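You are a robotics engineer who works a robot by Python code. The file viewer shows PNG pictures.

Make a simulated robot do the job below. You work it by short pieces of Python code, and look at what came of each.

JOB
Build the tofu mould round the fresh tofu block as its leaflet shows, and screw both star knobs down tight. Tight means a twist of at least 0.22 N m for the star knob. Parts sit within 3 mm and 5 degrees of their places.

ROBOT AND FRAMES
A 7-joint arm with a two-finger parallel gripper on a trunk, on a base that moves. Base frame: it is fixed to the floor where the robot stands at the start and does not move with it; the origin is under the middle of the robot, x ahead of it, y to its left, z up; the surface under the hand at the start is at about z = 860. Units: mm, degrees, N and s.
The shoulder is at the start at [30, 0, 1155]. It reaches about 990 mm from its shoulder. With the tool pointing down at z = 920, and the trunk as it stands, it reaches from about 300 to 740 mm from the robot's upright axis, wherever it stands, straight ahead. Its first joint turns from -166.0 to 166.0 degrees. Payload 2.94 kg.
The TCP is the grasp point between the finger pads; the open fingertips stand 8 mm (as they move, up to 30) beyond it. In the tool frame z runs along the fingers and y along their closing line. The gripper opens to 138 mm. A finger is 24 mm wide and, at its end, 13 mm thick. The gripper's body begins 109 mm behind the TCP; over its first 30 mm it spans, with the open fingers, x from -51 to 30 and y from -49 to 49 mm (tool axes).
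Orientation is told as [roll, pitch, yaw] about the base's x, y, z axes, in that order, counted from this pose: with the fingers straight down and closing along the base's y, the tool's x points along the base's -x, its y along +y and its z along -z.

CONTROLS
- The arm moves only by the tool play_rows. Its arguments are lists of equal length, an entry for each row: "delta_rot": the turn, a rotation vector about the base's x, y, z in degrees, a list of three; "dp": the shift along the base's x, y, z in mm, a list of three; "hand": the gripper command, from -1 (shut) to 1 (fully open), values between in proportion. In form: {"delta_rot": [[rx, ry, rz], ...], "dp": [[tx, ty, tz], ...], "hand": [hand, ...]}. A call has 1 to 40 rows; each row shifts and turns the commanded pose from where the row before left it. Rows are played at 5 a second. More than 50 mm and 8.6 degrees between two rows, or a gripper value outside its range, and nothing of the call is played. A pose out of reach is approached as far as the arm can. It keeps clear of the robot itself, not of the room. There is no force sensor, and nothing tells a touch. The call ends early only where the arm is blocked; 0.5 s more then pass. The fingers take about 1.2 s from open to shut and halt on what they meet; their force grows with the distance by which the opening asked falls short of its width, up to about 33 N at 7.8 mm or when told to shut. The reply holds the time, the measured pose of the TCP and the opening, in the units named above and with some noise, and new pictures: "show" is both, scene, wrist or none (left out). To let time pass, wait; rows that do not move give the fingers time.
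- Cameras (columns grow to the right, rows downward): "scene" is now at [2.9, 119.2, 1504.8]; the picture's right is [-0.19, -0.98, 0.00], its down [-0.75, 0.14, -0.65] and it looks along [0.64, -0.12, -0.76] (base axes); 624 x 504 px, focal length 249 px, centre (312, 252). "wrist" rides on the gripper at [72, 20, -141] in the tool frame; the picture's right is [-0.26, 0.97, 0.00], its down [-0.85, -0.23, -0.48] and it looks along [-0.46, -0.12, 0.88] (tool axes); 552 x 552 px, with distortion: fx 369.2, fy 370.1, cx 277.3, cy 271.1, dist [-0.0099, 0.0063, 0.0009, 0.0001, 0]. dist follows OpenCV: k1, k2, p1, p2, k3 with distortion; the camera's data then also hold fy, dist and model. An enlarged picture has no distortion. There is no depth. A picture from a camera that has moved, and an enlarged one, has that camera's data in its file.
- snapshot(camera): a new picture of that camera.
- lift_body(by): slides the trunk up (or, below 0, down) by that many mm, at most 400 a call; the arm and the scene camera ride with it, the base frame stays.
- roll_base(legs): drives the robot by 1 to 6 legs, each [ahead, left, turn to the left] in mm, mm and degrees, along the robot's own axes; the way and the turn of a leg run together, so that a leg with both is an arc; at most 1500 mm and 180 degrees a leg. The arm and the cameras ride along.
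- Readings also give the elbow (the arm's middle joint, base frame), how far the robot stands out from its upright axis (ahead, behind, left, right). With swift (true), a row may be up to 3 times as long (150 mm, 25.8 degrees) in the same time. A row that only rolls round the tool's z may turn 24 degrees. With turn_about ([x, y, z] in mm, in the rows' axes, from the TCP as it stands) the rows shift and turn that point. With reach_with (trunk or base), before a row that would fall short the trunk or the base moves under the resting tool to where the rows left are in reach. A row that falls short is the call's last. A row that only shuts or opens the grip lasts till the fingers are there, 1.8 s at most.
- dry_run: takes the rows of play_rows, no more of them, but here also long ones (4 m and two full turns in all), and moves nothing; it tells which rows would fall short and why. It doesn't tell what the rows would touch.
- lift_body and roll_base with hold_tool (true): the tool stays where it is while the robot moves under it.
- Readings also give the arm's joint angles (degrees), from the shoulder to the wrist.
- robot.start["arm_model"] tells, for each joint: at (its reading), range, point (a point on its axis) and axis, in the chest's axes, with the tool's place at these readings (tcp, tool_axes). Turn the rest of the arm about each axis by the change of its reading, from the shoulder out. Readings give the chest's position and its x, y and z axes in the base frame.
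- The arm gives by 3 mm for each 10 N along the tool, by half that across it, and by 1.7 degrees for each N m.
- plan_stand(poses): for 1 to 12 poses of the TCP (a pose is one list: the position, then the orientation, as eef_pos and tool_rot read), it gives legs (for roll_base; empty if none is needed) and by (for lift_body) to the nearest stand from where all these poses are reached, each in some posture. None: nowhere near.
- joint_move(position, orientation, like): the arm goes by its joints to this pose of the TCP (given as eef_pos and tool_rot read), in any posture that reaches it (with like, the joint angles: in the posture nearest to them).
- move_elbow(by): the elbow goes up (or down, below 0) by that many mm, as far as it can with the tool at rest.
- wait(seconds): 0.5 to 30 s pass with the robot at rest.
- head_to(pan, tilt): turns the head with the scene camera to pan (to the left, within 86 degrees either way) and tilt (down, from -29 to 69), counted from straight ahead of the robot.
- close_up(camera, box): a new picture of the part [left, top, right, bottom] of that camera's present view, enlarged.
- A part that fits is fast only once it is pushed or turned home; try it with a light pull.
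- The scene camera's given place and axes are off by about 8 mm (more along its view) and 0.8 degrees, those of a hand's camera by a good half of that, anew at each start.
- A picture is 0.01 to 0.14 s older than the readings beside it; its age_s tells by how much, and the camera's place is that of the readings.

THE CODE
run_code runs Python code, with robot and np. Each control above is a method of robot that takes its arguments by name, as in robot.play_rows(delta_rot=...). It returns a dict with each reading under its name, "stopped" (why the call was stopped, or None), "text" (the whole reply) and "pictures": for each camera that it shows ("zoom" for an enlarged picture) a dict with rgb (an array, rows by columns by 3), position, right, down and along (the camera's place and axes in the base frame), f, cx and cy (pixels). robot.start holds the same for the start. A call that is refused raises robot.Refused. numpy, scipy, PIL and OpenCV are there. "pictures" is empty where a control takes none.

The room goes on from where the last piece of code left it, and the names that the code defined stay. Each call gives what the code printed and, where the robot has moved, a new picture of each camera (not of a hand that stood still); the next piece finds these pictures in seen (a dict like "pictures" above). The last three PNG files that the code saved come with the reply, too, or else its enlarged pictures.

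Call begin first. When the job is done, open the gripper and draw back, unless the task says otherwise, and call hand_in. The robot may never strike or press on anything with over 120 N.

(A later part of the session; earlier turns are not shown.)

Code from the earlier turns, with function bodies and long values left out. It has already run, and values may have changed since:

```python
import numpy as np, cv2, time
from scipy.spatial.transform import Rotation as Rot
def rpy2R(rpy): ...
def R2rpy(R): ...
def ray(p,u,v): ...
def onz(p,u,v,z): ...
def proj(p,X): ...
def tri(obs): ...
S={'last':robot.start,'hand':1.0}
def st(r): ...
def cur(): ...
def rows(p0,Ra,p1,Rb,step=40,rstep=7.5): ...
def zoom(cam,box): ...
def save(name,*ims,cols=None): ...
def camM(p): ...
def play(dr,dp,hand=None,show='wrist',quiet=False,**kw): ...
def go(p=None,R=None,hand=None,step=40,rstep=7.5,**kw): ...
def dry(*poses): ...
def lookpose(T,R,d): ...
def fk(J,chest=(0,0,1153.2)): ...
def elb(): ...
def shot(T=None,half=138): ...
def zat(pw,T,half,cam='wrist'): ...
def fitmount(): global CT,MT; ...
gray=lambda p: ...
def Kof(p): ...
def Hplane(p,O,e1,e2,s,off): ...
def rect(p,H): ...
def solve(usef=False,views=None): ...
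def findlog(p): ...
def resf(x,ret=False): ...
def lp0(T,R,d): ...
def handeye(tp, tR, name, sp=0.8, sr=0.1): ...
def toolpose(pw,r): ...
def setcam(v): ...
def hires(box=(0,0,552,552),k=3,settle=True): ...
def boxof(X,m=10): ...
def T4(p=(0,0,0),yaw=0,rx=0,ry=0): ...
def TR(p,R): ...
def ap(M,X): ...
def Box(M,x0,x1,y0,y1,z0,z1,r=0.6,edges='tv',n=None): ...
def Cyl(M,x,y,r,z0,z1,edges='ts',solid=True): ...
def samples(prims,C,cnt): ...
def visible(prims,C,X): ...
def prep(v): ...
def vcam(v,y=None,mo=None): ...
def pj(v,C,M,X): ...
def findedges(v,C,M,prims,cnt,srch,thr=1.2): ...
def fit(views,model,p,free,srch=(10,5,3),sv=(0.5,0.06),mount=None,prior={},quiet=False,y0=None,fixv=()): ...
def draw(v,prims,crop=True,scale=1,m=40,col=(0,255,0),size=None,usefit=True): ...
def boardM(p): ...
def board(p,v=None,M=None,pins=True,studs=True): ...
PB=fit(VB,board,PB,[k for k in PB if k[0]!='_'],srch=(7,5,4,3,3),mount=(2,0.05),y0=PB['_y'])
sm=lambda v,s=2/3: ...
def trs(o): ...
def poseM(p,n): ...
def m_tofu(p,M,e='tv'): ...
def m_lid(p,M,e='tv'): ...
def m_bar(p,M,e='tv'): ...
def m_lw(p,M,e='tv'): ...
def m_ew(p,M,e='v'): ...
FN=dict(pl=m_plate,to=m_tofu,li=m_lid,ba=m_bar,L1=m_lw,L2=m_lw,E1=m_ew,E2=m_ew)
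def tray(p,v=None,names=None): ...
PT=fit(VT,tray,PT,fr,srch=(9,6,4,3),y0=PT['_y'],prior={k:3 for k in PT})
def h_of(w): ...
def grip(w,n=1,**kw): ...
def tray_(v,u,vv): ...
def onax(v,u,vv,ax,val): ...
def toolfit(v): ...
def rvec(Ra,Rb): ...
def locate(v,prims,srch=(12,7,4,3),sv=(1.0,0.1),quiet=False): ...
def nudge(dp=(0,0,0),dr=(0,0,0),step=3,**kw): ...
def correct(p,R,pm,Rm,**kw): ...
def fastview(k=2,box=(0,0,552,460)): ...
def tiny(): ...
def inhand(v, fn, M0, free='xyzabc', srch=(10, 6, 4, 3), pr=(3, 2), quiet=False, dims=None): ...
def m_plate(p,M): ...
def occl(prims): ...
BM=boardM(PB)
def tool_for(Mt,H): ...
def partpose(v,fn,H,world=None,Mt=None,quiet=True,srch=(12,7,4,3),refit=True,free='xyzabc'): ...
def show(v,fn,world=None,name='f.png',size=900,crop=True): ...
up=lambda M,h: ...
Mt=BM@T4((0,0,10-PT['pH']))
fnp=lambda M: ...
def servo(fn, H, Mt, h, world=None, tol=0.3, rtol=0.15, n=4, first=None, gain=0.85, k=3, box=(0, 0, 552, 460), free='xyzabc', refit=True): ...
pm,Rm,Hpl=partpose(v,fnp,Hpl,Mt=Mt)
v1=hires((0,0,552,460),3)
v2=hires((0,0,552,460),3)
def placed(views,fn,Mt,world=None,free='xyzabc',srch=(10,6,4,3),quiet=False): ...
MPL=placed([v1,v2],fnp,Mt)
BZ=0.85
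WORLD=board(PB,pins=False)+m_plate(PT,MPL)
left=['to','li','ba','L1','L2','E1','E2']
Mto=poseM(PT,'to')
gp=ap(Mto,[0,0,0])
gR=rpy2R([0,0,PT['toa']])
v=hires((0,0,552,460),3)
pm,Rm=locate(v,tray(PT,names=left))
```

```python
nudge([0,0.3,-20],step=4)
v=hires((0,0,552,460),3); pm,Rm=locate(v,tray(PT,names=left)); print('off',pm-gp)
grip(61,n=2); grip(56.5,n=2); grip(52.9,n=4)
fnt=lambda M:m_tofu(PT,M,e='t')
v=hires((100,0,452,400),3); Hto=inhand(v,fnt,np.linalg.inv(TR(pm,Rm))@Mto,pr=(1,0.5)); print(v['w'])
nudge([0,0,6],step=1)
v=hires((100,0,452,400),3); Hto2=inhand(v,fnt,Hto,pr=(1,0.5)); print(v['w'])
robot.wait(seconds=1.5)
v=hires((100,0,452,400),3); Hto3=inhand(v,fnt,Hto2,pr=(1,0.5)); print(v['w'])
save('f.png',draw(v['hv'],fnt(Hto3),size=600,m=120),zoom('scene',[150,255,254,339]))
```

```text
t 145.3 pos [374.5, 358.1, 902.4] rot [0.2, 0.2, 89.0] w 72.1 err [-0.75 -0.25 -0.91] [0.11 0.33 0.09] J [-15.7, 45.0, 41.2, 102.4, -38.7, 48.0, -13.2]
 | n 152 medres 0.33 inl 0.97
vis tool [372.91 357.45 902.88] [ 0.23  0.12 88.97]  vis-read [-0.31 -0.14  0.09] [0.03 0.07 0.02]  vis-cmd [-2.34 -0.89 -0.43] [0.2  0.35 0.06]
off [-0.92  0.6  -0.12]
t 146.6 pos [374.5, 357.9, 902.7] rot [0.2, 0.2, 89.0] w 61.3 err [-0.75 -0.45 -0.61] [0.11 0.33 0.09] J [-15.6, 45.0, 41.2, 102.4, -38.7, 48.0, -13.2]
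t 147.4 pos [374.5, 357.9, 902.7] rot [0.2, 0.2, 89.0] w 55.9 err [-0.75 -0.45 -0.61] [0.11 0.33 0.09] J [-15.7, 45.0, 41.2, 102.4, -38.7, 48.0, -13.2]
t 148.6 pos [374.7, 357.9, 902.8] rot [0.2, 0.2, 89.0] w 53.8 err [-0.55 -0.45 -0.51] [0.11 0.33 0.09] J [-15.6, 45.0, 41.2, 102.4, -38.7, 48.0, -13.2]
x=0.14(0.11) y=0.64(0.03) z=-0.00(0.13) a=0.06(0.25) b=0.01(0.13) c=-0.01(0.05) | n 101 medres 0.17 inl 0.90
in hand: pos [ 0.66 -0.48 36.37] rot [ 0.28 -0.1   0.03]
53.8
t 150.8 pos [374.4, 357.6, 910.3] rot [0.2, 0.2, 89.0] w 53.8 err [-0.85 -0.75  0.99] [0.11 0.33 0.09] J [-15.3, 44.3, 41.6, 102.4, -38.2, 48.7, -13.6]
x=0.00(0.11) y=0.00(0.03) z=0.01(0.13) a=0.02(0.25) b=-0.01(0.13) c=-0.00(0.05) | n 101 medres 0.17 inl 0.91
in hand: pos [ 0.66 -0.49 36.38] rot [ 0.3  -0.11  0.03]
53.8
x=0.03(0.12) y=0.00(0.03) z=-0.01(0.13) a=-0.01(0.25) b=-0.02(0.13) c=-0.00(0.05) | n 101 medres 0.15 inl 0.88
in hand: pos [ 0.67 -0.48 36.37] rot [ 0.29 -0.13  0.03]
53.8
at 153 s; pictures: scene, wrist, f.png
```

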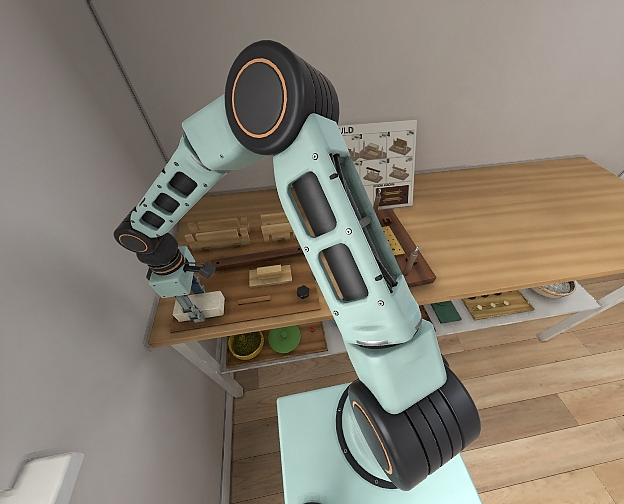

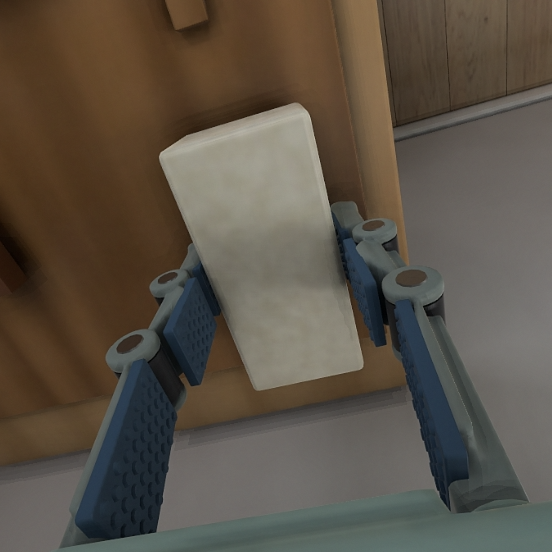

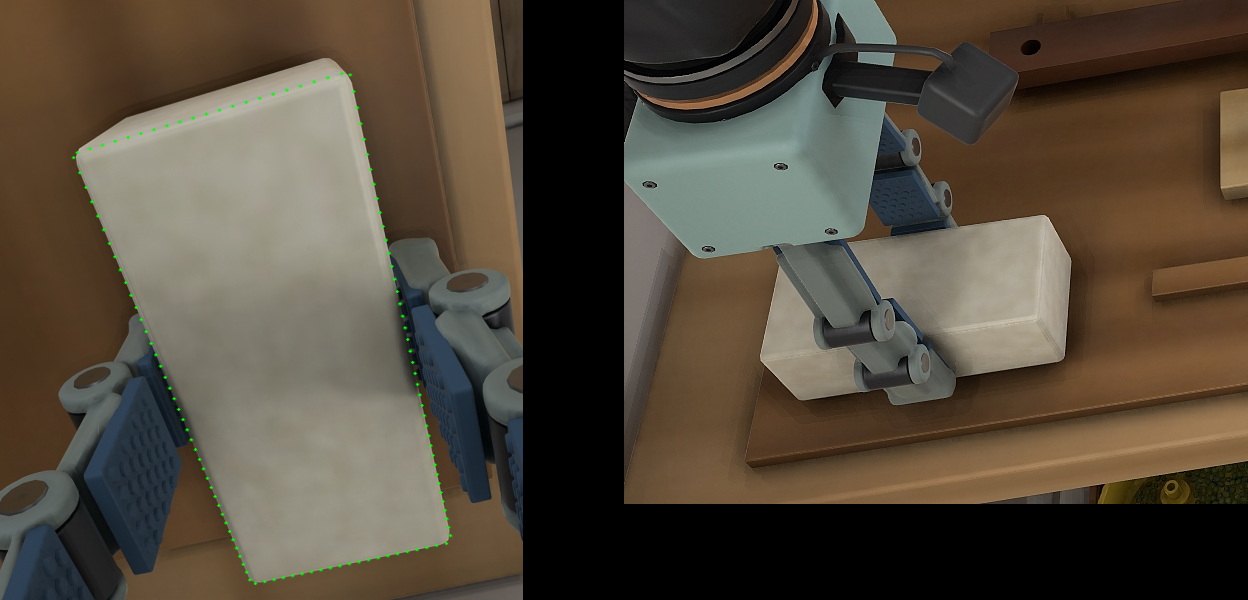

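```python
def gos(p,R=None,step=15,rstep=3.5,hand=None,**kw):
    R=S['cmdR'] if R is None else np.array(R,float); R=rpy2R(R) if R.shape==(3,) else R
    d=np.array(p,float)-S['cmdp']; rv=rvec(R,S['cmdR'])
    n=int(min(40,max(3,np.ceil(1.57*max(np.linalg.norm(d)/step,np.linalg.norm(rv)/rstep)))))
    s=np.diff(0.5-0.5*np.cos(np.linspace(0,np.pi,n+1)))
    return play([list(map(float,rv*a)) for a in s],[list(map(float,d*a)) for a in s],hand,**kw)
# tofu model origin lies 1.25 mm under its real bottom (42 mm high block)
Mt=BM@T4((0.1,-0.2,BZ+10-1.25))
gos(S['cmdp']+[0,0,65],step=8)
v=hires((100,0,452,400),3); H_=inhand(v,fnt,Hto3,pr=(1,0.5))
gos([450,100,975],[0,0,40],step=18); print(elb())
v=hires((100,0,452,400),3); H_=inhand(v,fnt,H_,pr=(1,0.5))
p,R=tool_for(up(Mt,35),H_); print(p)
gos([p[0],-40,975],R,step=15); gos(p,R,step=15)
p,R=tool_for(up(Mt,12),H_); gos(p,R,step=5)
v=hires((0,0,552,460),3); pm,Rm,Hto=partpose(v,fnt,H_,Mt=Mt); show(v,fnt,size=800)
```

```text
t 156.1 pos [375.4, 358.1, 973.9] rot [0.2, 0.2, 89.0] w 53.8 err [ 0.15 -0.25 -0.41] [0.11 0.33 0.09] J [-12.4, 38.4, 45.8, 100.4, -32.6, 55.7, -17.7]
x=0.20(0.23) y=0.00(0.03) z=-0.08(0.15) a=-0.02(0.26) b=-0.14(0.18) c=-0.01(0.05) | n 89 medres 0.06 inl 0.89
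in hand: pos [ 0.78 -0.47 36.29] rot [ 0.28 -0.27  0.02]
t 161.6 pos [448.6, 99.7, 973.6] rot [0.2, 0.0, 40.1] w 53.8 err [-1.4 -0.3 -1.4] [0.15 0.13 0.1 ] J [17.1, 25.9, 36.5, 114.8, -20.9, 45.9, -8.7]
259
x=0.42(0.07) y=0.03(0.03) z=-0.15(0.12) a=-0.16(0.25) b=-0.24(0.11) c=-0.05(0.05) | n 99 medres 0.18 inl 0.94
in hand: pos [ 1.04 -0.34 36.14] rot [ 0.11 -0.51 -0.03]
[ 500.64 -222.27  972.39]
t 166.0 pos [500.5, -41.2, 974.7] rot [0.1, 0.2, 1.9] w 53.8 err [-0.14 -1.2  -0.3 ] [-0.   -0.31  0.13] J [24.1, 28.7, 23.8, 106.3, -14.9, 48.2, 5.4]
t 170.3 pos [500.8, -224.3, 972.1] rot [0.1, 0.2, 1.9] w 53.8 err [ 0.16 -2.03 -0.29] [-0.   -0.31  0.13] J [41.3, 35.3, 21.5, 95.3, -15.4, 52.5, -15.7]
t 172.1 pos [501.8, -224.7, 949.8] rot [0.1, 0.2, 2.0] w 53.8 err [ 1.16 -2.43  0.41] [-0.   -0.31  0.23] J [40.6, 37.3, 20.7, 95.9, -16.2, 49.9, -15.1]
part vs place: d [ 0.07 -2.01 11.43] rot [ 0.15 -0.37  0.14] | in hand [ 1.04 -0.27 36.12] [ 0.01 -0.55 -0.06] | vis-read [-0.24 -0.61 -0.69] n 287
at 173 s; pictures: scene, wrist, f.png
```

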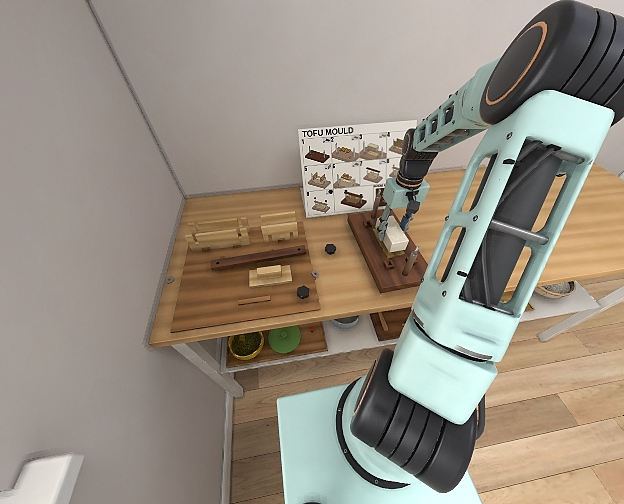

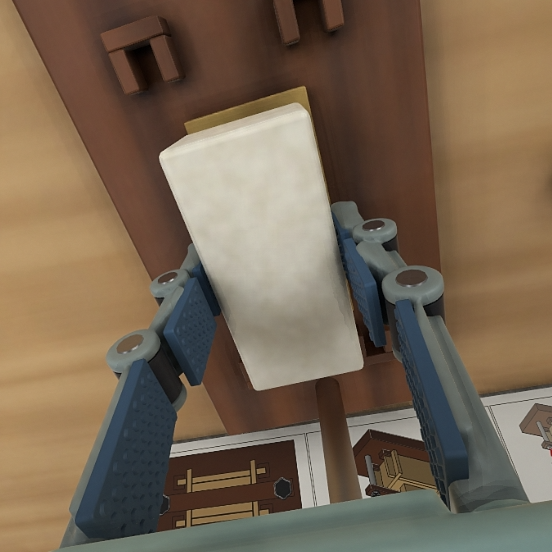

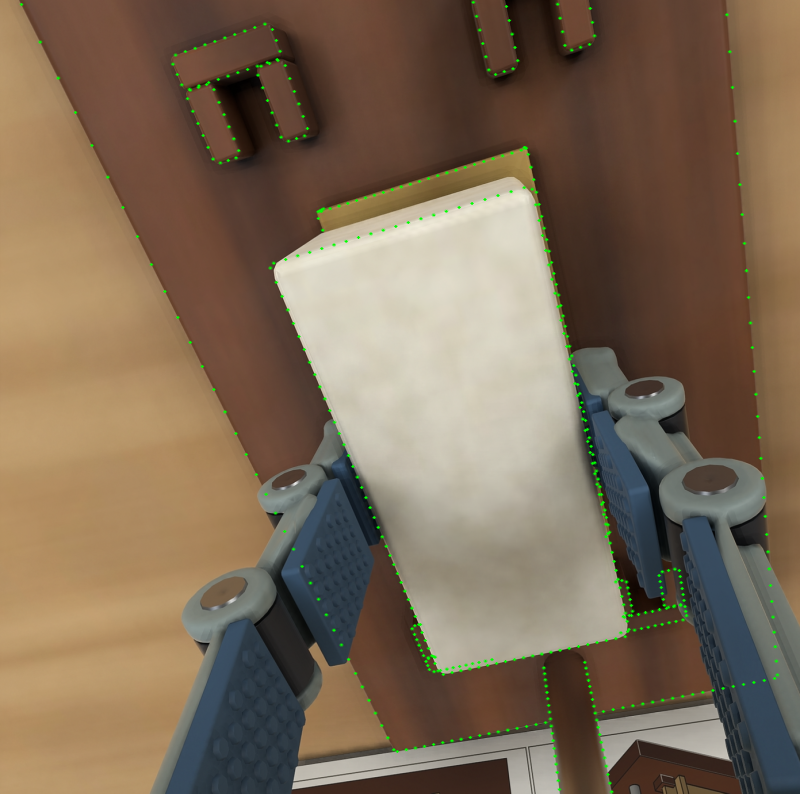

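```python
Hto=Hto3
nudge([0.2,1.3,-3],step=1.5)
v=hires((0,0,552,460),3); pm,Rm,_=partpose(v,fnt,Hto,Mt=Mt,refit=False)
nudge([0,0,-5],step=1.5)
v=hires((0,0,552,460),3); pm,Rm,_=partpose(v,fnt,Hto,Mt=Mt,refit=False)
tiny()
```

```text
t 173.5 pos [500.5, -222.2, 945.5] rot [0.1, 0.3, 2.0] w 53.8 err [-0.34 -1.23 -0.89] [-0.01 -0.21  0.23] J [40.4, 37.5, 20.6, 96.2, -16.3, 49.5, -14.9]
part vs place: d [ 0.43 -0.94  8.45] rot [-0.17  0.02  0.05] | in hand [ 0.67 -0.48 36.37] [ 0.29 -0.13  0.03] | vis-read [ 0.29 -0.78  0.62] n 304
t 175.1 pos [500.5, -223.0, 940.0] rot [0.1, 0.2, 2.0] w 53.8 err [-0.34 -2.03 -1.39] [-0.   -0.31  0.23] J [40.2, 38.0, 20.4, 96.3, -16.5, 48.8, -14.8]
part vs place: d [ 0.72 -1.19  2.98] rot [-0.17  0.05  0.05] | in hand [ 0.67 -0.48 36.37] [ 0.29 -0.13  0.03] | vis-read [ 0.12 -0.77  0.63] n 316
at 176 s; pictures: scene, wrist, x.png
```

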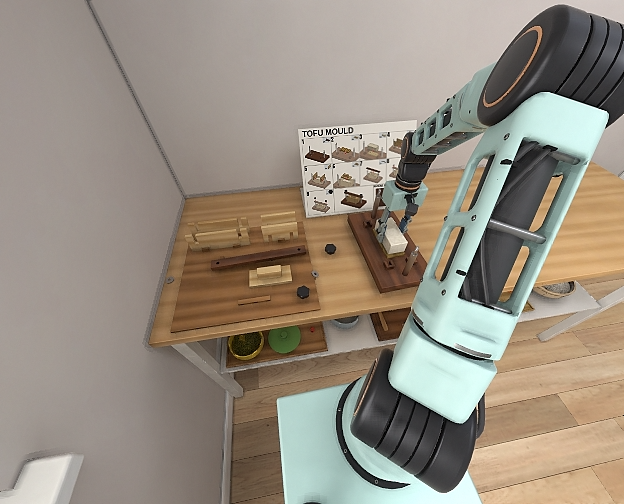

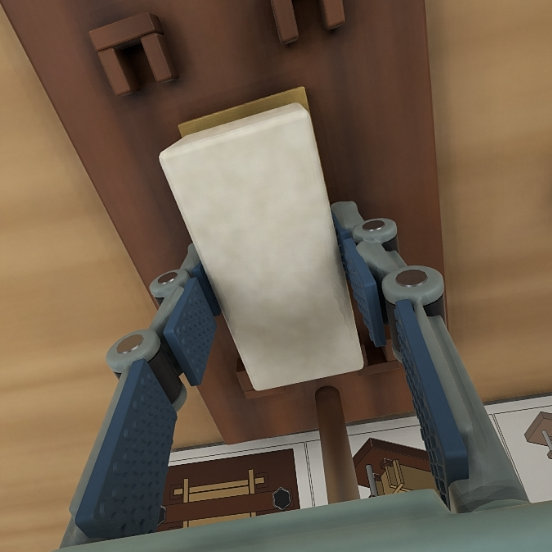

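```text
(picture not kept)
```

```python
nudge([-0.5,1.0,-1.6],step=1)
v=hires((0,0,552,460),3); pm,Rm,_=partpose(v,fnt,Hto,Mt=Mt,refit=False)
h=(np.linalg.inv(Mt)@v['Mp'])[2,3]
nudge([0,0,-min(max(h,0),2)-0.1],step=0.7)
v=hires((0,0,552,460),3); pm,Rm,_=partpose(v,fnt,Hto,Mt=Mt,refit=False)
tiny()
```

```text
t 176.2 pos [499.8, -221.5, 939.9] rot [0.1, 0.2, 2.0] w 53.8 err [-0.54 -1.53  0.11] [-0.   -0.31  0.23] J [40.2, 38.0, 20.3, 96.6, -16.5, 48.6, -14.6]
part vs place: d [ 0.09 -0.09  1.97] rot [-0.17  0.02  0.05] | in hand [ 0.67 -0.48 36.37] [ 0.29 -0.13  0.03] | vis-read [ 0.53 -0.07 -0.06] n 314
t 177.6 pos [500.7, -221.3, 936.8] rot [0.1, 0.2, 2.0] w 53.8 err [ 0.36 -1.33 -0.91] [-0.   -0.31  0.23] J [40.1, 38.1, 20.2, 96.8, -16.6, 48.3, -14.5]
part vs place: d [-0.29  0.84 -0.17] rot [-0.12  0.04  0.06] | in hand [ 0.67 -0.48 36.37] [ 0.29 -0.13  0.03] | vis-read [-0.82  0.02  0.72] n 346
at 178 s; pictures: scene, wrist, x.png
```

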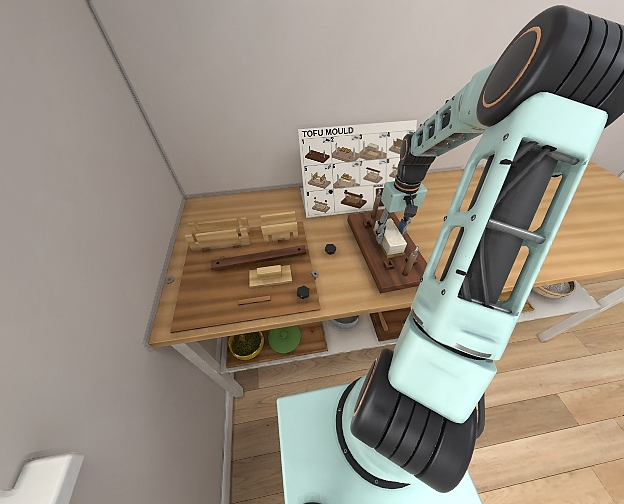

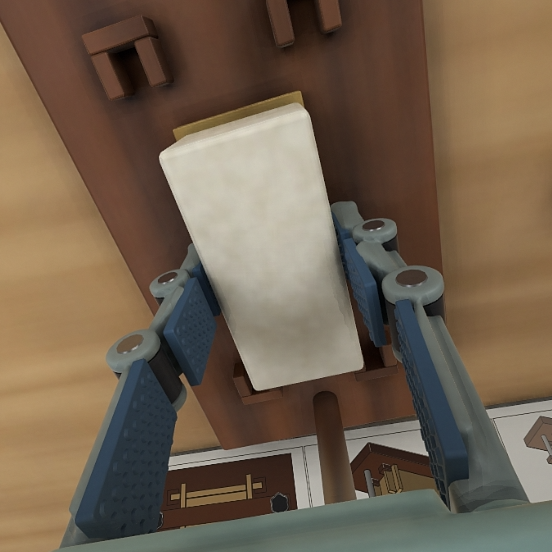

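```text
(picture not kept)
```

```python
grip(72,n=2)
nudge([0,0,60],step=10)
v1=hires((0,0,552,460),3)
go(S['cmdp']+[-30,0,70],step=20)
v2=hires((0,0,552,460),3)
fnt2=lambda M:m_tofu(PT,M)
MTO=placed([v1,v2],fnt2,Mt); show(v2,fnt2,size=700)
```

```text
t 178.9 pos [500.7, -221.5, 936.8] rot [0.2, 0.2, 2.0] w 71.9 err [ 0.36 -1.53 -0.91] [ 0.1  -0.31  0.23] J [40.1, 38.2, 20.3, 96.7, -16.5, 48.3, -14.6]
t 180.6 pos [501.3, -222.0, 996.6] rot [0.2, 0.2, 2.0] w 71.9 err [ 0.96 -2.03 -1.11] [ 0.1  -0.31  0.23] J [41.1, 32.9, 21.6, 94.2, -13.9, 55.7, -16.6]
t 182.3 pos [470.9, -221.6, 1067.7] rot [0.3, 0.3, 1.8] w 71.9 err [ 0.56 -1.63 -0.01] [ 0.19 -0.2   0.03] J [45.9, 24.2, 24.9, 95.7, -11.2, 62.9, -19.6]
x=-0.03(0.08) y=0.70(0.11) z=-0.31(0.13) a=-0.27(0.17) b=-0.08(0.14) c=0.08(0.05) | n 1397 medres 0.26 inl 0.90
at 183 s; pictures: scene, wrist, f.png
```

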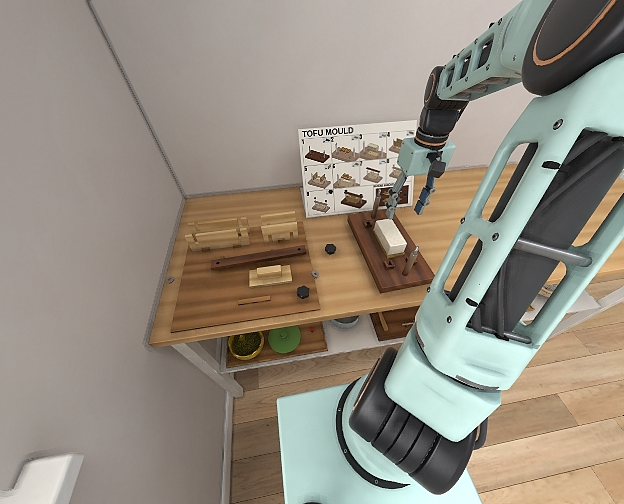

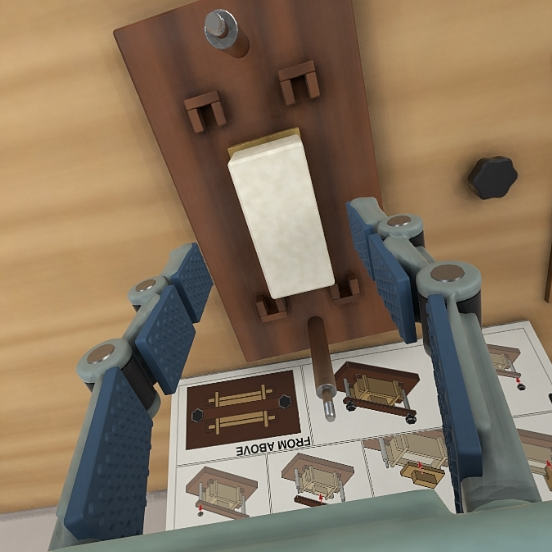

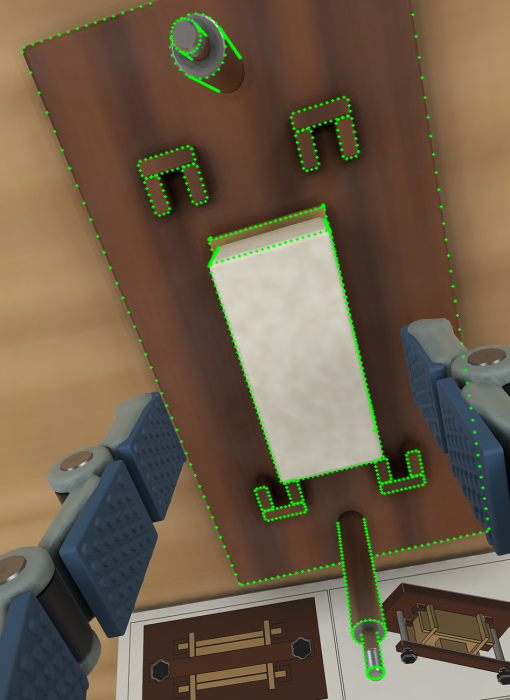

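```python
WORLD=board(PB,pins=False)+m_plate(PT,MPL)[:1]+m_tofu(PT,MTO)
left=['li','ba','L1','L2','E1','E2']
go([520,-60,1040],[0,0,20],step=30,hand=h_of(30))
r=robot.lift_body(by=65); S['last']=r; print(r['text'])
r=robot.wait(seconds=0.5); S['last']=r
S['cmdp'],S['cmdR']=cur()
ML=poseM(PT,'L1'); gp=ML[:3,3].copy(); gp[2]=937.6+16.5; gR=rpy2R([0,0,PT['L1a']]); print(gp)
g2=poseM(PT,'L2')[:3,3].copy(); g2[2]=gp[2]
dry((gp+[0,0,60],gR),(gp,gR),(gp+[0,0,30],gR),(g2+[0,0,30],gR),(g2,gR))
go([570,200,1030],gR,step=30); print(elb())
go(gp+[0,0,30],gR,step=20)
v=hires((0,0,552,460),3); pm,Rm=locate(v,tray(PT,names=left)); print('off',pm-gp)
save('f.png',draw(v,tray(PT,names=left),size=800))
```

```text
t 184.4 pos [521.6, -62.3, 1037.4] rot [0.3, 0.0, 20.0] w 30.5 err [ 1.6 -2.3 -2.6] [0.28 0.1  0.  ] J [30.2, 27.3, 29.9, 97.6, -15.1, 59.1, -15.3]
time: 185.7
eef_pos: [519.6, -62.5, 1102.5]
tool_rot: [0.4, -0.2, 20.0]
grip_width: 30.5
joint angles: [31.4, 27.5, 31.3, 97.9, -15.6, 59.1, -14.9]
elbow: [202.7, -83.4, 1525.6]
trunk travel left (down, up): [-440.0, 14.0]
robot x, y, heading: [3.8, 0.7, 0.2]
stands out: [574.0, 283.0, 283.0, 283.0]
chest position: [0.5, 0.6, 1219.5]
chest axes: [[1.0, 0.0, 0.0], [0.0, 1.0, 0.0], [0.0, 0.0, 1.0]]
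head pan, tilt: [-10.8, 49.4]
[605.23 317.37 954.1 ]
every row is in reach
t 188.7 pos [572.8, 199.6, 1030.4] rot [-0.1, 0.2, 88.9] w 30.5 err [ 2.8 -0.4  0.4] [-0.2  -0.1  -0.01] J [5.1, 49.0, 41.7, 81.1, -34.6, 62.9, -46.3]
368
t 190.5 pos [605.0, 316.4, 983.7] rot [-0.1, 0.1, 88.8] w 30.5 err [-0.23 -0.97 -0.4 ] [-0.1  -0.1  -0.11] J [-12.2, 64.0, 37.8, 56.6, -36.3, 69.4, -43.3]
 | n 337 medres 0.38 inl 0.83
vis tool [604.53 316.05 983.87] [-0.12  0.12 88.66]  vis-read [ 0.42 -0.28 -0.1 ] [-0.01  0.09 -0.02]  vis-cmd [-0.7  -1.32 -0.23] [-0.12 -0.12 -0.25]
off [-0.7  -1.32 29.77]
at 191 s; pictures: scene, wrist, f.png
```

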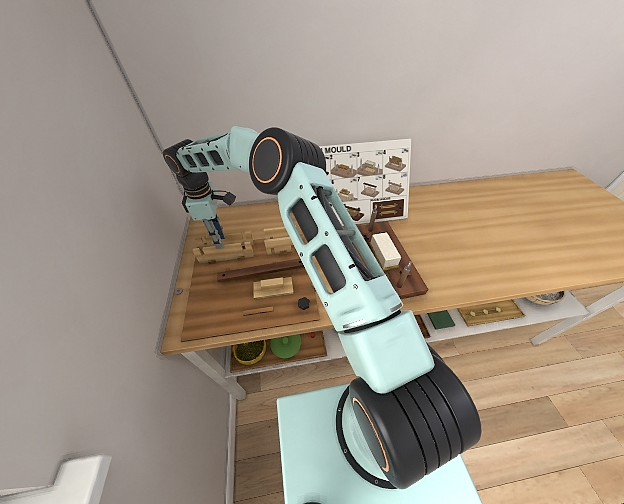

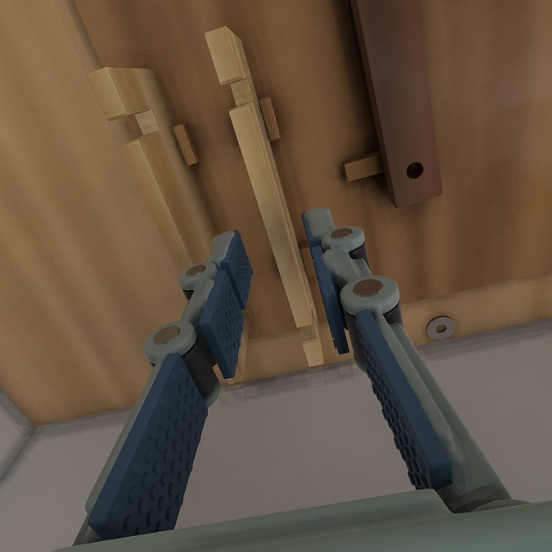

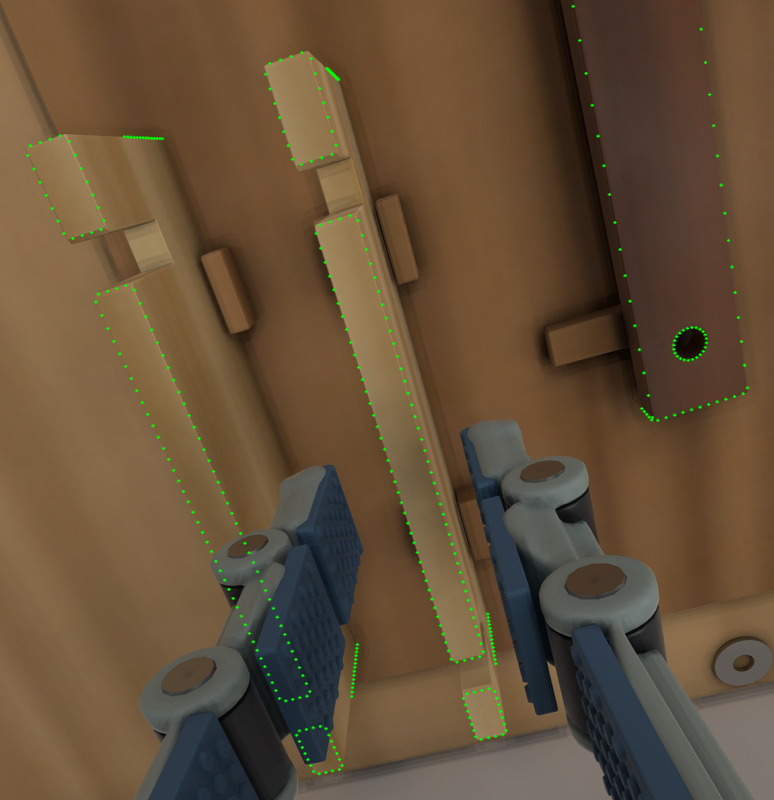

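```python
for n in('L1','L2','E1','E2'): PT[n+'z']=867.6
PT.update(wH=70.,eH=70.,wS=35.,eS=35.)
def m_lw(p,M,e='tv'):
    t=p['wT'];P=[Box(M,-p['wL'],p['wL'],-t,t,0,p['wS'],r=0.1,edges=e.replace('t','')),Box(M,-p['w0'],p['w0'],-t,t,p['wS'],p['wH'],r=0.1,edges='t')]
    for s in(-1,1): P+=[Box(M,s*p['w1'],s*p['wL'],-t,t,p['wS'],p['wH'],r=0.1,edges='t'),Box(M,s*(p['wL']-5),s*p['wL'],-t,t,p['wS'],p['wH'],r=0.1,edges='')]
    return P
FN['L1']=FN['L2']=m_lw
def approach(gp,gR,prims,pm,Rm,hs,**kw):
    gp=gp+gR@[0,0.4,0]
    for h in hs:
        correct(gp+[0,0,h],gR,pm,Rm,quiet=True,step=4)
        v=hires((0,0,552,460),3); pm,Rm=locate(v,prims,quiet=True); print('off',pm-gp,rvec(Rm,gR),'vis-read',pm-v['tp'])
    return v,pm,Rm
ML=poseM(PT,'L1')
v,pm,Rm=approach(gp,gR,tray(PT,names=left),pm,Rm,[10,0])
grip(14,n=2); grip(0,n=2)
nudge([0,0,25],step=4)
fnl=lambda M:m_lw(PT,M,'tvb')
v=hires((100,0,452,460),4); HL=inhand(v,fnl,np.linalg.inv(TR(pm,Rm))@ML,pr=(1,0.5)); print(v['w'])
save('f.png',draw(v['hv'],fnl(HL),size=1100))
```

```text
off [0.07 1.22 9.16] [-0.1  -0.06  0.24] vis-read [ 0.21  0.   -0.57]
off [ 0.56 -0.08 -0.38] [-0.1  -0.08  0.24] vis-read [ 0.37  0.21 -0.06]
t 195.1 pos [605.4, 317.5, 954.1] rot [-0.1, 0.1, 88.6] w 14.5 err [-0.06  0.03 -1.07] [-0.33 -0.28 -0.32] J [-11.9, 67.0, 38.6, 56.7, -38.7, 67.2, -42.2]
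t 196.1 pos [605.4, 317.5, 954.0] rot [-0.1, 0.1, 88.6] w 10.0 err [-0.06  0.03 -1.17] [-0.33 -0.28 -0.32] J [-11.9, 67.0, 38.6, 56.7, -38.8, 67.2, -42.2]
t 197.9 pos [606.3, 318.8, 979.5] rot [-0.1, 0.0, 88.6] w 10.0 err [ 0.84  1.33 -0.67] [-0.23 -0.28 -0.32] J [-11.8, 64.9, 39.1, 56.5, -37.8, 69.3, -42.6]
x=0.18(0.09) y=-0.83(0.05) z=0.07(0.17) a=-0.65(0.05) b=-0.18(0.10) c=-0.40(0.03) | n 144 medres 0.40 inl 0.91
in hand: pos [-0.3   0.44 86.18] rot [-0.74 -0.28 -0.16]
10.0
at 198 s; pictures: scene, wrist, f.png
```

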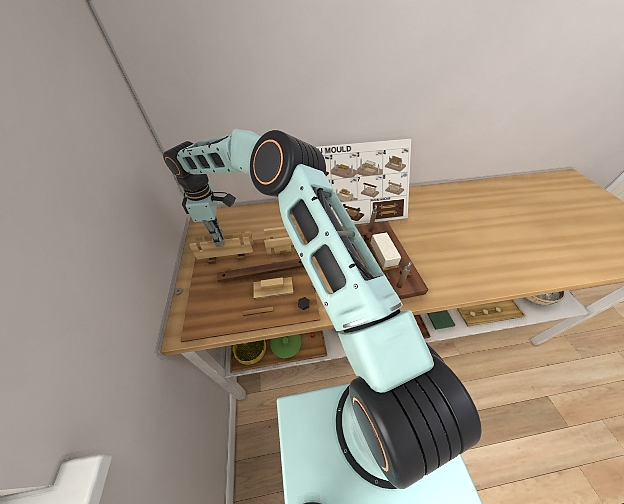

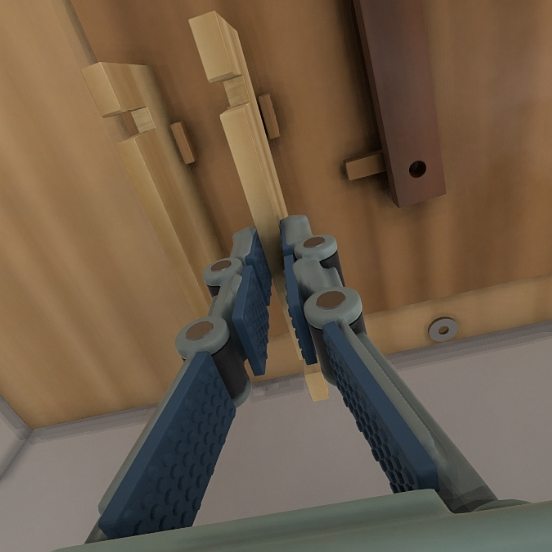

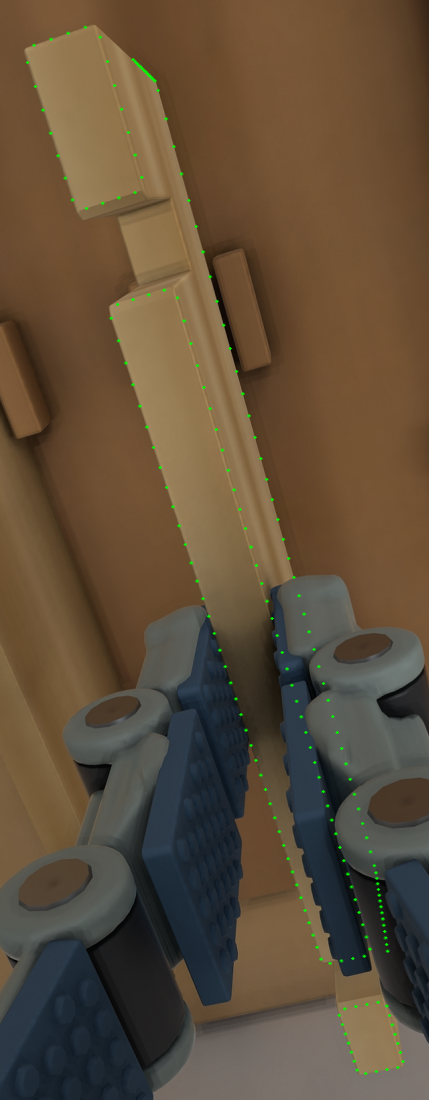

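```python
Mt=BM@T4((0,-PB['sy'],BZ))
gos(S['cmdp']+[-30,-40,90],step=25,quiet=True)
gos([520,0,1115],[0,0,30],step=35,rstep=7); print(elb())
p,R=tool_for(up(Mt,135),HL); gos(p,R,step=35,rstep=7)
p,R=tool_for(up(Mt,62),HL); gos(p,R,step=15)
v=hires((0,0,552,460),3); pm,Rm,HL=partpose(v,fnl,HL,Mt=Mt); show(v,fnl,size=900)
```

```text
t 203.5 pos [520.7, -1.2, 1113.1] rot [-0.1, 0.1, 29.9] w 10.0 err [ 0.7 -1.2 -1.9] [-0.14  0.04 -0.1 ] J [26.2, 26.7, 34.2, 97.8, -17.0, 60.9, -16.4]
280
t 206.1 pos [499.2, -257.5, 1114.8] rot [-0.8, 0.5, 1.8] w 10.0 err [-1.21  0.21  1.12] [-0.07  0.22  0.16] J [44.6, 31.5, 23.2, 87.2, -14.4, 64.1, -19.9]
t 208.1 pos [501.1, -257.4, 1039.4] rot [-0.8, 0.5, 1.8] w 10.0 err [ 0.69  0.31 -1.28] [-0.07  0.22  0.16] J [42.9, 36.7, 20.9, 91.6, -16.5, 54.7, -17.9]
part vs place: d [ 0.03  0.01 62.42] rot [-0.26  0.18  0.04] | in hand [-0.29  0.29 86.19] [-0.68 -0.29 -0.07] | vis-read [-0.35 -0.29  0.57] n 447
at 209 s; pictures: scene, wrist, f.png
```

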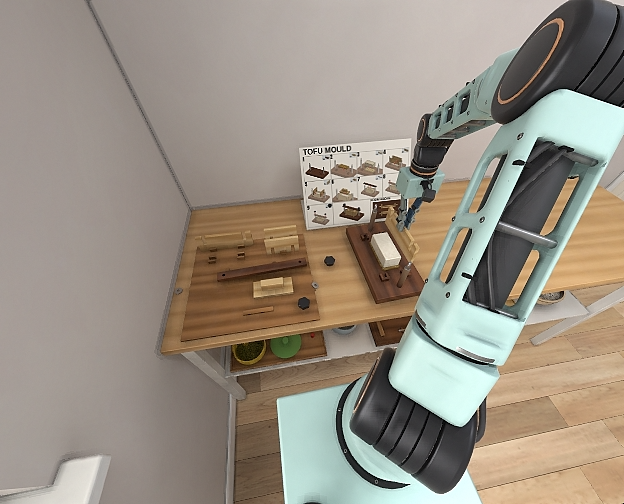

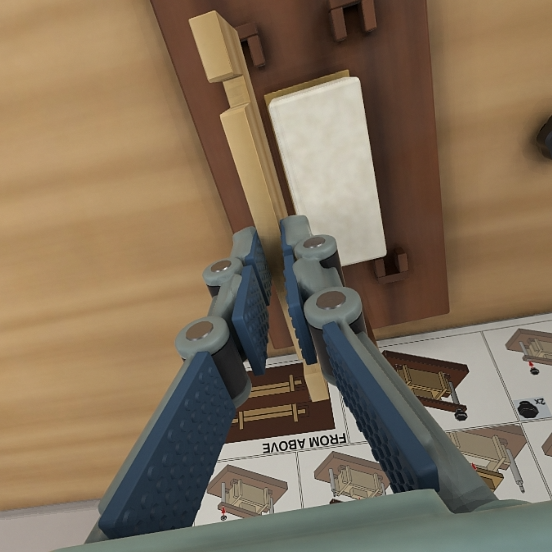

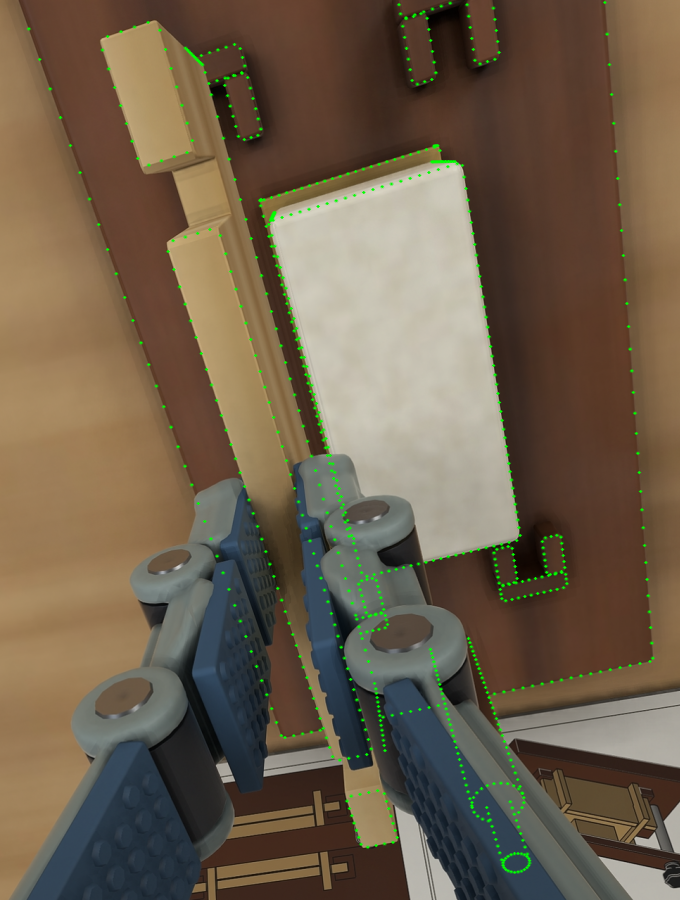

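```python
def step_to(fn,H,Mt,h,pm,Rm,lat=1.0,rot=0.0,step=3,refit=True,world=None,k=3):
    p,R=tool_for(up(Mt,h),H); dr=rvec(R,Rm)*rot
    # shift so that the part's origin goes to its goal
    cur_=(TR(pm,Rm)@H)[:3,3]; d=up(Mt,h)[:3,3]-cur_; d[:2]*=lat
    d=d-(Rot.from_rotvec(dr,degrees=True).as_matrix()-np.eye(3))@(cur_-pm)
    nudge(d,dr,step=step,quiet=True)
    v=hires((0,0,552,460),k); pm,Rm,H=partpose(v,fn,H,world,Mt,refit=refit)
    return v,pm,Rm,H
v,pm,Rm,HL=step_to(fnl,HL,Mt,30,pm,Rm,lat=0,step=5)
v,pm,Rm,HL=step_to(fnl,HL,Mt,20,pm,Rm,lat=0.6,step=2.5)
v,pm,Rm,HL=step_to(fnl,HL,Mt,16,pm,Rm,lat=0.6,step=1.5)
save('f.png',zoom('wrist',[170,0,290,120]),zoom('scene',[350,205,454,289]))
```

```text
part vs place: d [ 0.66 -0.8  29.22] rot [-0.26  0.19  0.03] | in hand [-0.3   0.27 86.19] [-0.67 -0.3  -0.06] | vis-read [-0.24 -0.66  0.55] n 412
part vs place: d [-0.3  -0.18 20.39] rot [-0.28  0.18  0.03] | in hand [-0.3   0.24 86.2 ] [-0.65 -0.3  -0.06] | vis-read [-0.49 -0.05  0.39] n 389
part vs place: d [ 0.65 -0.46 16.07] rot [-0.31  0.19  0.03] | in hand [-0.3   0.23 86.19] [-0.63 -0.3  -0.06] | vis-read [ 0.32 -0.66  0.08] n 387
at 214 s; pictures: scene, wrist, f.png
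```

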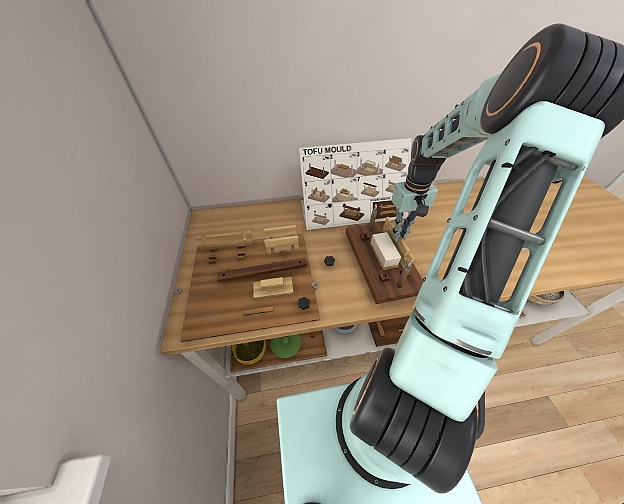

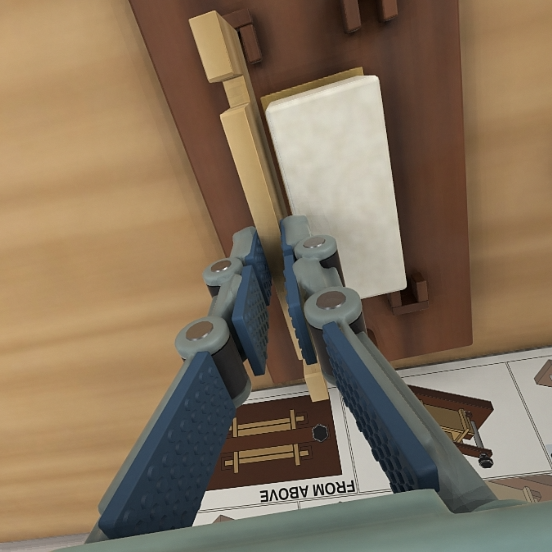

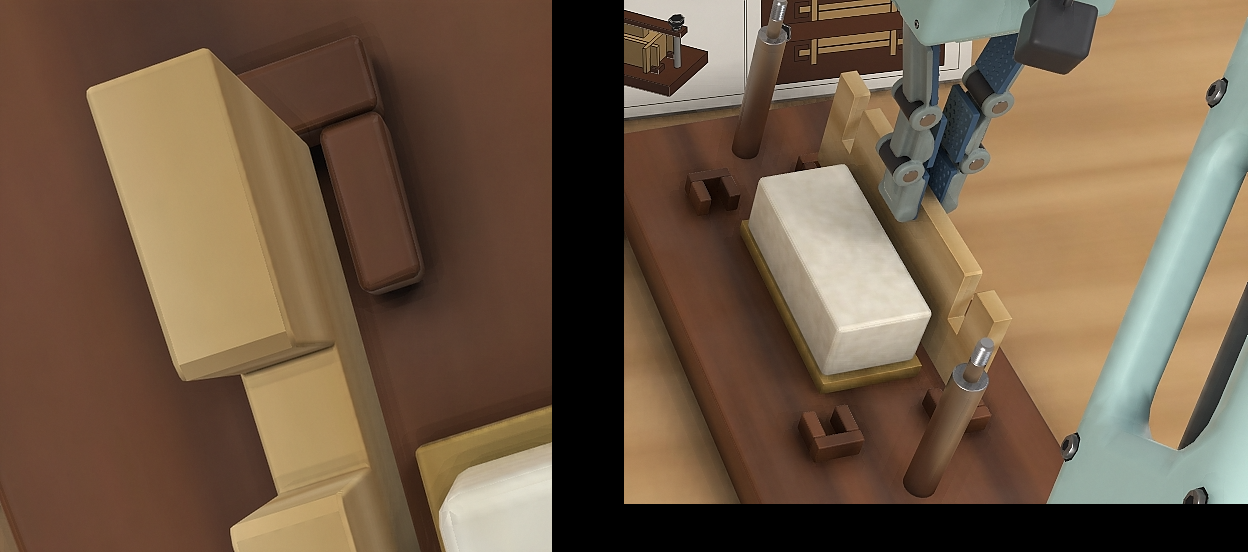

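```python
v,pm,Rm,HL=step_to(fnl,HL,Mt,12,pm,Rm,lat=0.6,step=1)
h=(np.linalg.inv(Mt)@v['Mp'])[2,3]
if h<13:
    v,pm,Rm,HL=step_to(fnl,HL,Mt,8,pm,Rm,lat=0.3,step=1)
    h=(np.linalg.inv(Mt)@v['Mp'])[2,3]
    if h<9.2: v,pm,Rm,HL=step_to(fnl,HL,Mt,2,pm,Rm,lat=0.3,step=1.5)
print(S['cmdp']-pm); tiny()
```

```text
part vs place: d [-0.36  1.06 12.53] rot [-0.34  0.2   0.03] | in hand [-0.29  0.21 86.17] [-0.61 -0.29 -0.06] | vis-read [-0.56 -0.08  0.92] n 383
part vs place: d [-0.48 -0.23  8.12] rot [-0.38  0.21  0.02] | in hand [-0.3   0.17 86.04] [-0.56 -0.28 -0.05] | vis-read [-0.12 -0.63  0.45] n 382
part vs place: d [-0.8  -0.27  1.5 ] rot [-0.42  0.24  0.01] | in hand [-0.23  0.1  86.21] [-0.52 -0.23 -0.04] | vis-read [-0.26 -0.24  0.22] n 377
[ 0.08  0.22 -0.29]
at 219 s; pictures: scene, wrist, x.png
```

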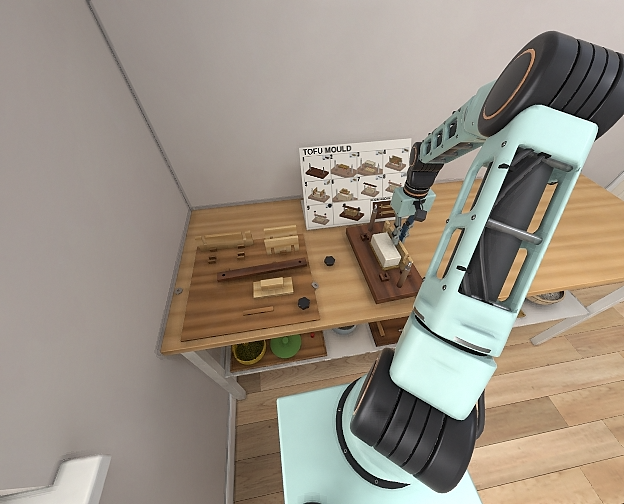

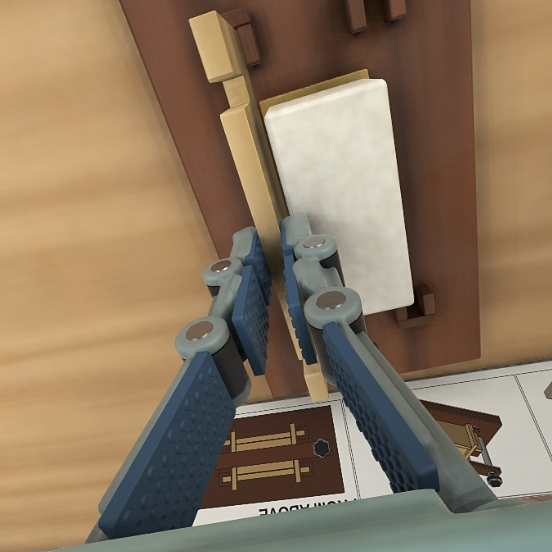

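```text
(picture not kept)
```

```python
nudge([0.35,0.1,-2.2],step=0.8)
v=hires((0,0,552,460),3); pm,Rm,HL=partpose(v,fnl,HL,Mt=Mt); print(S['cmdp']-pm)
h=(np.linalg.inv(Mt)@v['Mp'])[2,3]
if h<0.7:
    grip(24,n=2)
    nudge([0,0,40],step=8)
    v1=hires((0,0,552,460),3)
    go(S['cmdp']+[-20,45,50],step=20)
    v2=hires((0,0,552,460),3)
    fnl2=lambda M:m_lw(PT,M)
    MW1=placed([v1,v2],fnl2,Mt); show(v2,fnl2,size=700)
```

```text
t 220.0 pos [501.1, -257.9, 978.0] rot [-1.0, 0.3, 1.7] w 10.0 err [ 0.72 -0.89  0.28] [-0.26  0.02  0.06] J [41.5, 42.1, 18.6, 93.6, -18.4, 47.1, -16.5]
part vs place: d [-0.39 -0.39 -0.09] rot [-0.44 -0.01  0.01] | in hand [-0.23  0.09 86.23] [-0.51 -0.24 -0.05] | vis-read [-0.61 -0.05  0.8 ] n 375
[ 0.39  0.43 -0.91]
t 221.2 pos [500.4, -256.8, 976.5] rot [-0.9, 0.2, 1.7] w 24.1 err [ 0.02  0.21 -1.22] [-0.16 -0.08  0.06] J [41.5, 42.1, 18.6, 93.8, -18.4, 46.8, -16.5]
t 222.5 pos [499.2, -257.7, 1016.8] rot [-1.0, 0.2, 1.7] w 24.1 err [-1.18 -0.69 -0.92] [-0.26 -0.08  0.06] J [42.2, 38.4, 19.6, 92.8, -16.8, 51.3, -17.8]
t 224.3 pos [481.9, -213.5, 1068.1] rot [-1.0, 0.2, 1.8] w 24.1 err [ 1.52 -1.49  0.38] [-0.26 -0.08  0.16] J [42.4, 29.2, 23.3, 99.4, -15.0, 54.0, -14.7]
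x=-0.25(0.10) y=-0.44(0.13) z=-0.22(0.21) a=-0.16(0.13) b=-0.11(0.11) c=-0.01(0.03) | n 1203 medres 0.24 inl 0.90
at 225 s; pictures: scene, wrist, f.png
```

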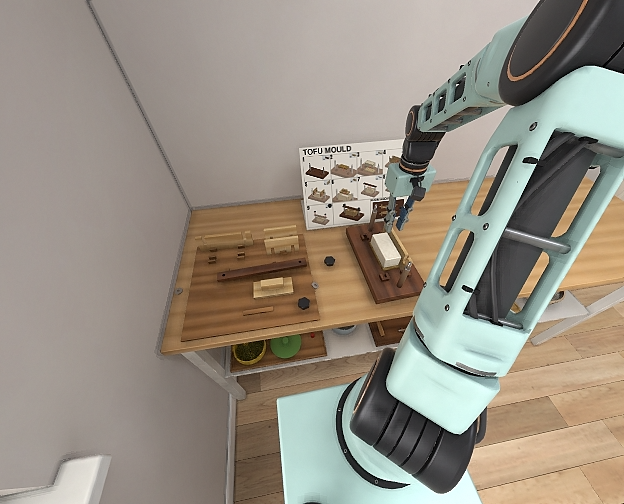

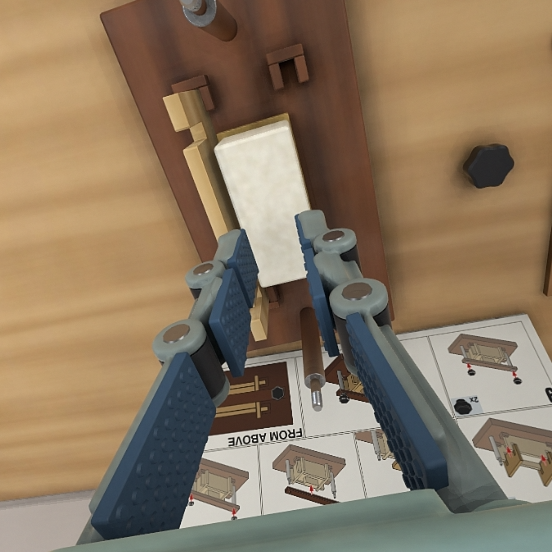

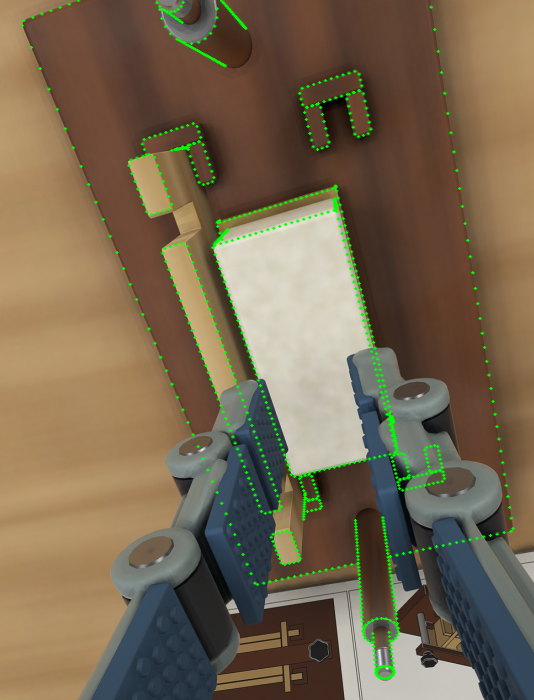

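```python
WORLD=WORLD+m_lw(PT,MW1)
left=['li','ba','L2','E1','E2']
ML=poseM(PT,'L2'); gp=ap(ML,[-8,0,0]); gp[2]=937.6+16.5; gR=rpy2R([0,0,PT['L2a']]); print(gp)
go([520,-40,1068],[0,0,25],step=30,hand=h_of(30),quiet=True)
go([600,200,1020],gR,step=30); print(elb())
go(gp+[0,0,30],gR,step=15)
v=hires((0,0,552,460),3); pm,Rm=locate(v,tray(PT,names=left)); print('off',pm-gp)
v,pm,Rm=approach(gp,gR,tray(PT,names=left),pm,Rm,[10,0])
save('f.png',draw(v,tray(PT,names=left),size=600))
```

```text
[660.04 308.33 954.1 ]
t 228.7 pos [601.2, 201.6, 1018.7] rot [-0.1, 0.5, 89.1] w 30.0 err [ 1.2  1.6 -1.3] [-0.5  -0.09  0.2 ] J [2.6, 53.4, 39.8, 73.5, -35.0, 65.2, -48.9]
388
t 230.9 pos [660.5, 306.4, 984.6] rot [-0.2, 0.4, 88.9] w 30.0 err [ 0.46 -1.93  0.5 ] [-0.4  -0.19 -0.  ] J [-16.8, 74.2, 36.5, 32.0, -36.0, 79.8, -53.3]
 | n 225 medres 0.46 inl 0.91
vis tool [659.51 306.84 983.79] [-0.22  0.37 88.87]  vis-read [ 0.1  -0.13 -0.72] [-0.07  0.07 -0.01]  vis-cmd [-0.53 -1.49 -0.31] [-0.38 -0.21 -0.03]
off [-0.53 -1.49 29.69]
off [-0.38  1.16 10.5 ] [ 0.19  0.15 -0.14] vis-read [ 0.04 -0.41 -0.4 ]
off [-0.4  -0.35 -0.49] [ 0.21  0.18 -0.13] vis-read [-0.32 -0.04 -0.04]
at 235 s; pictures: scene, wrist, f.png
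```

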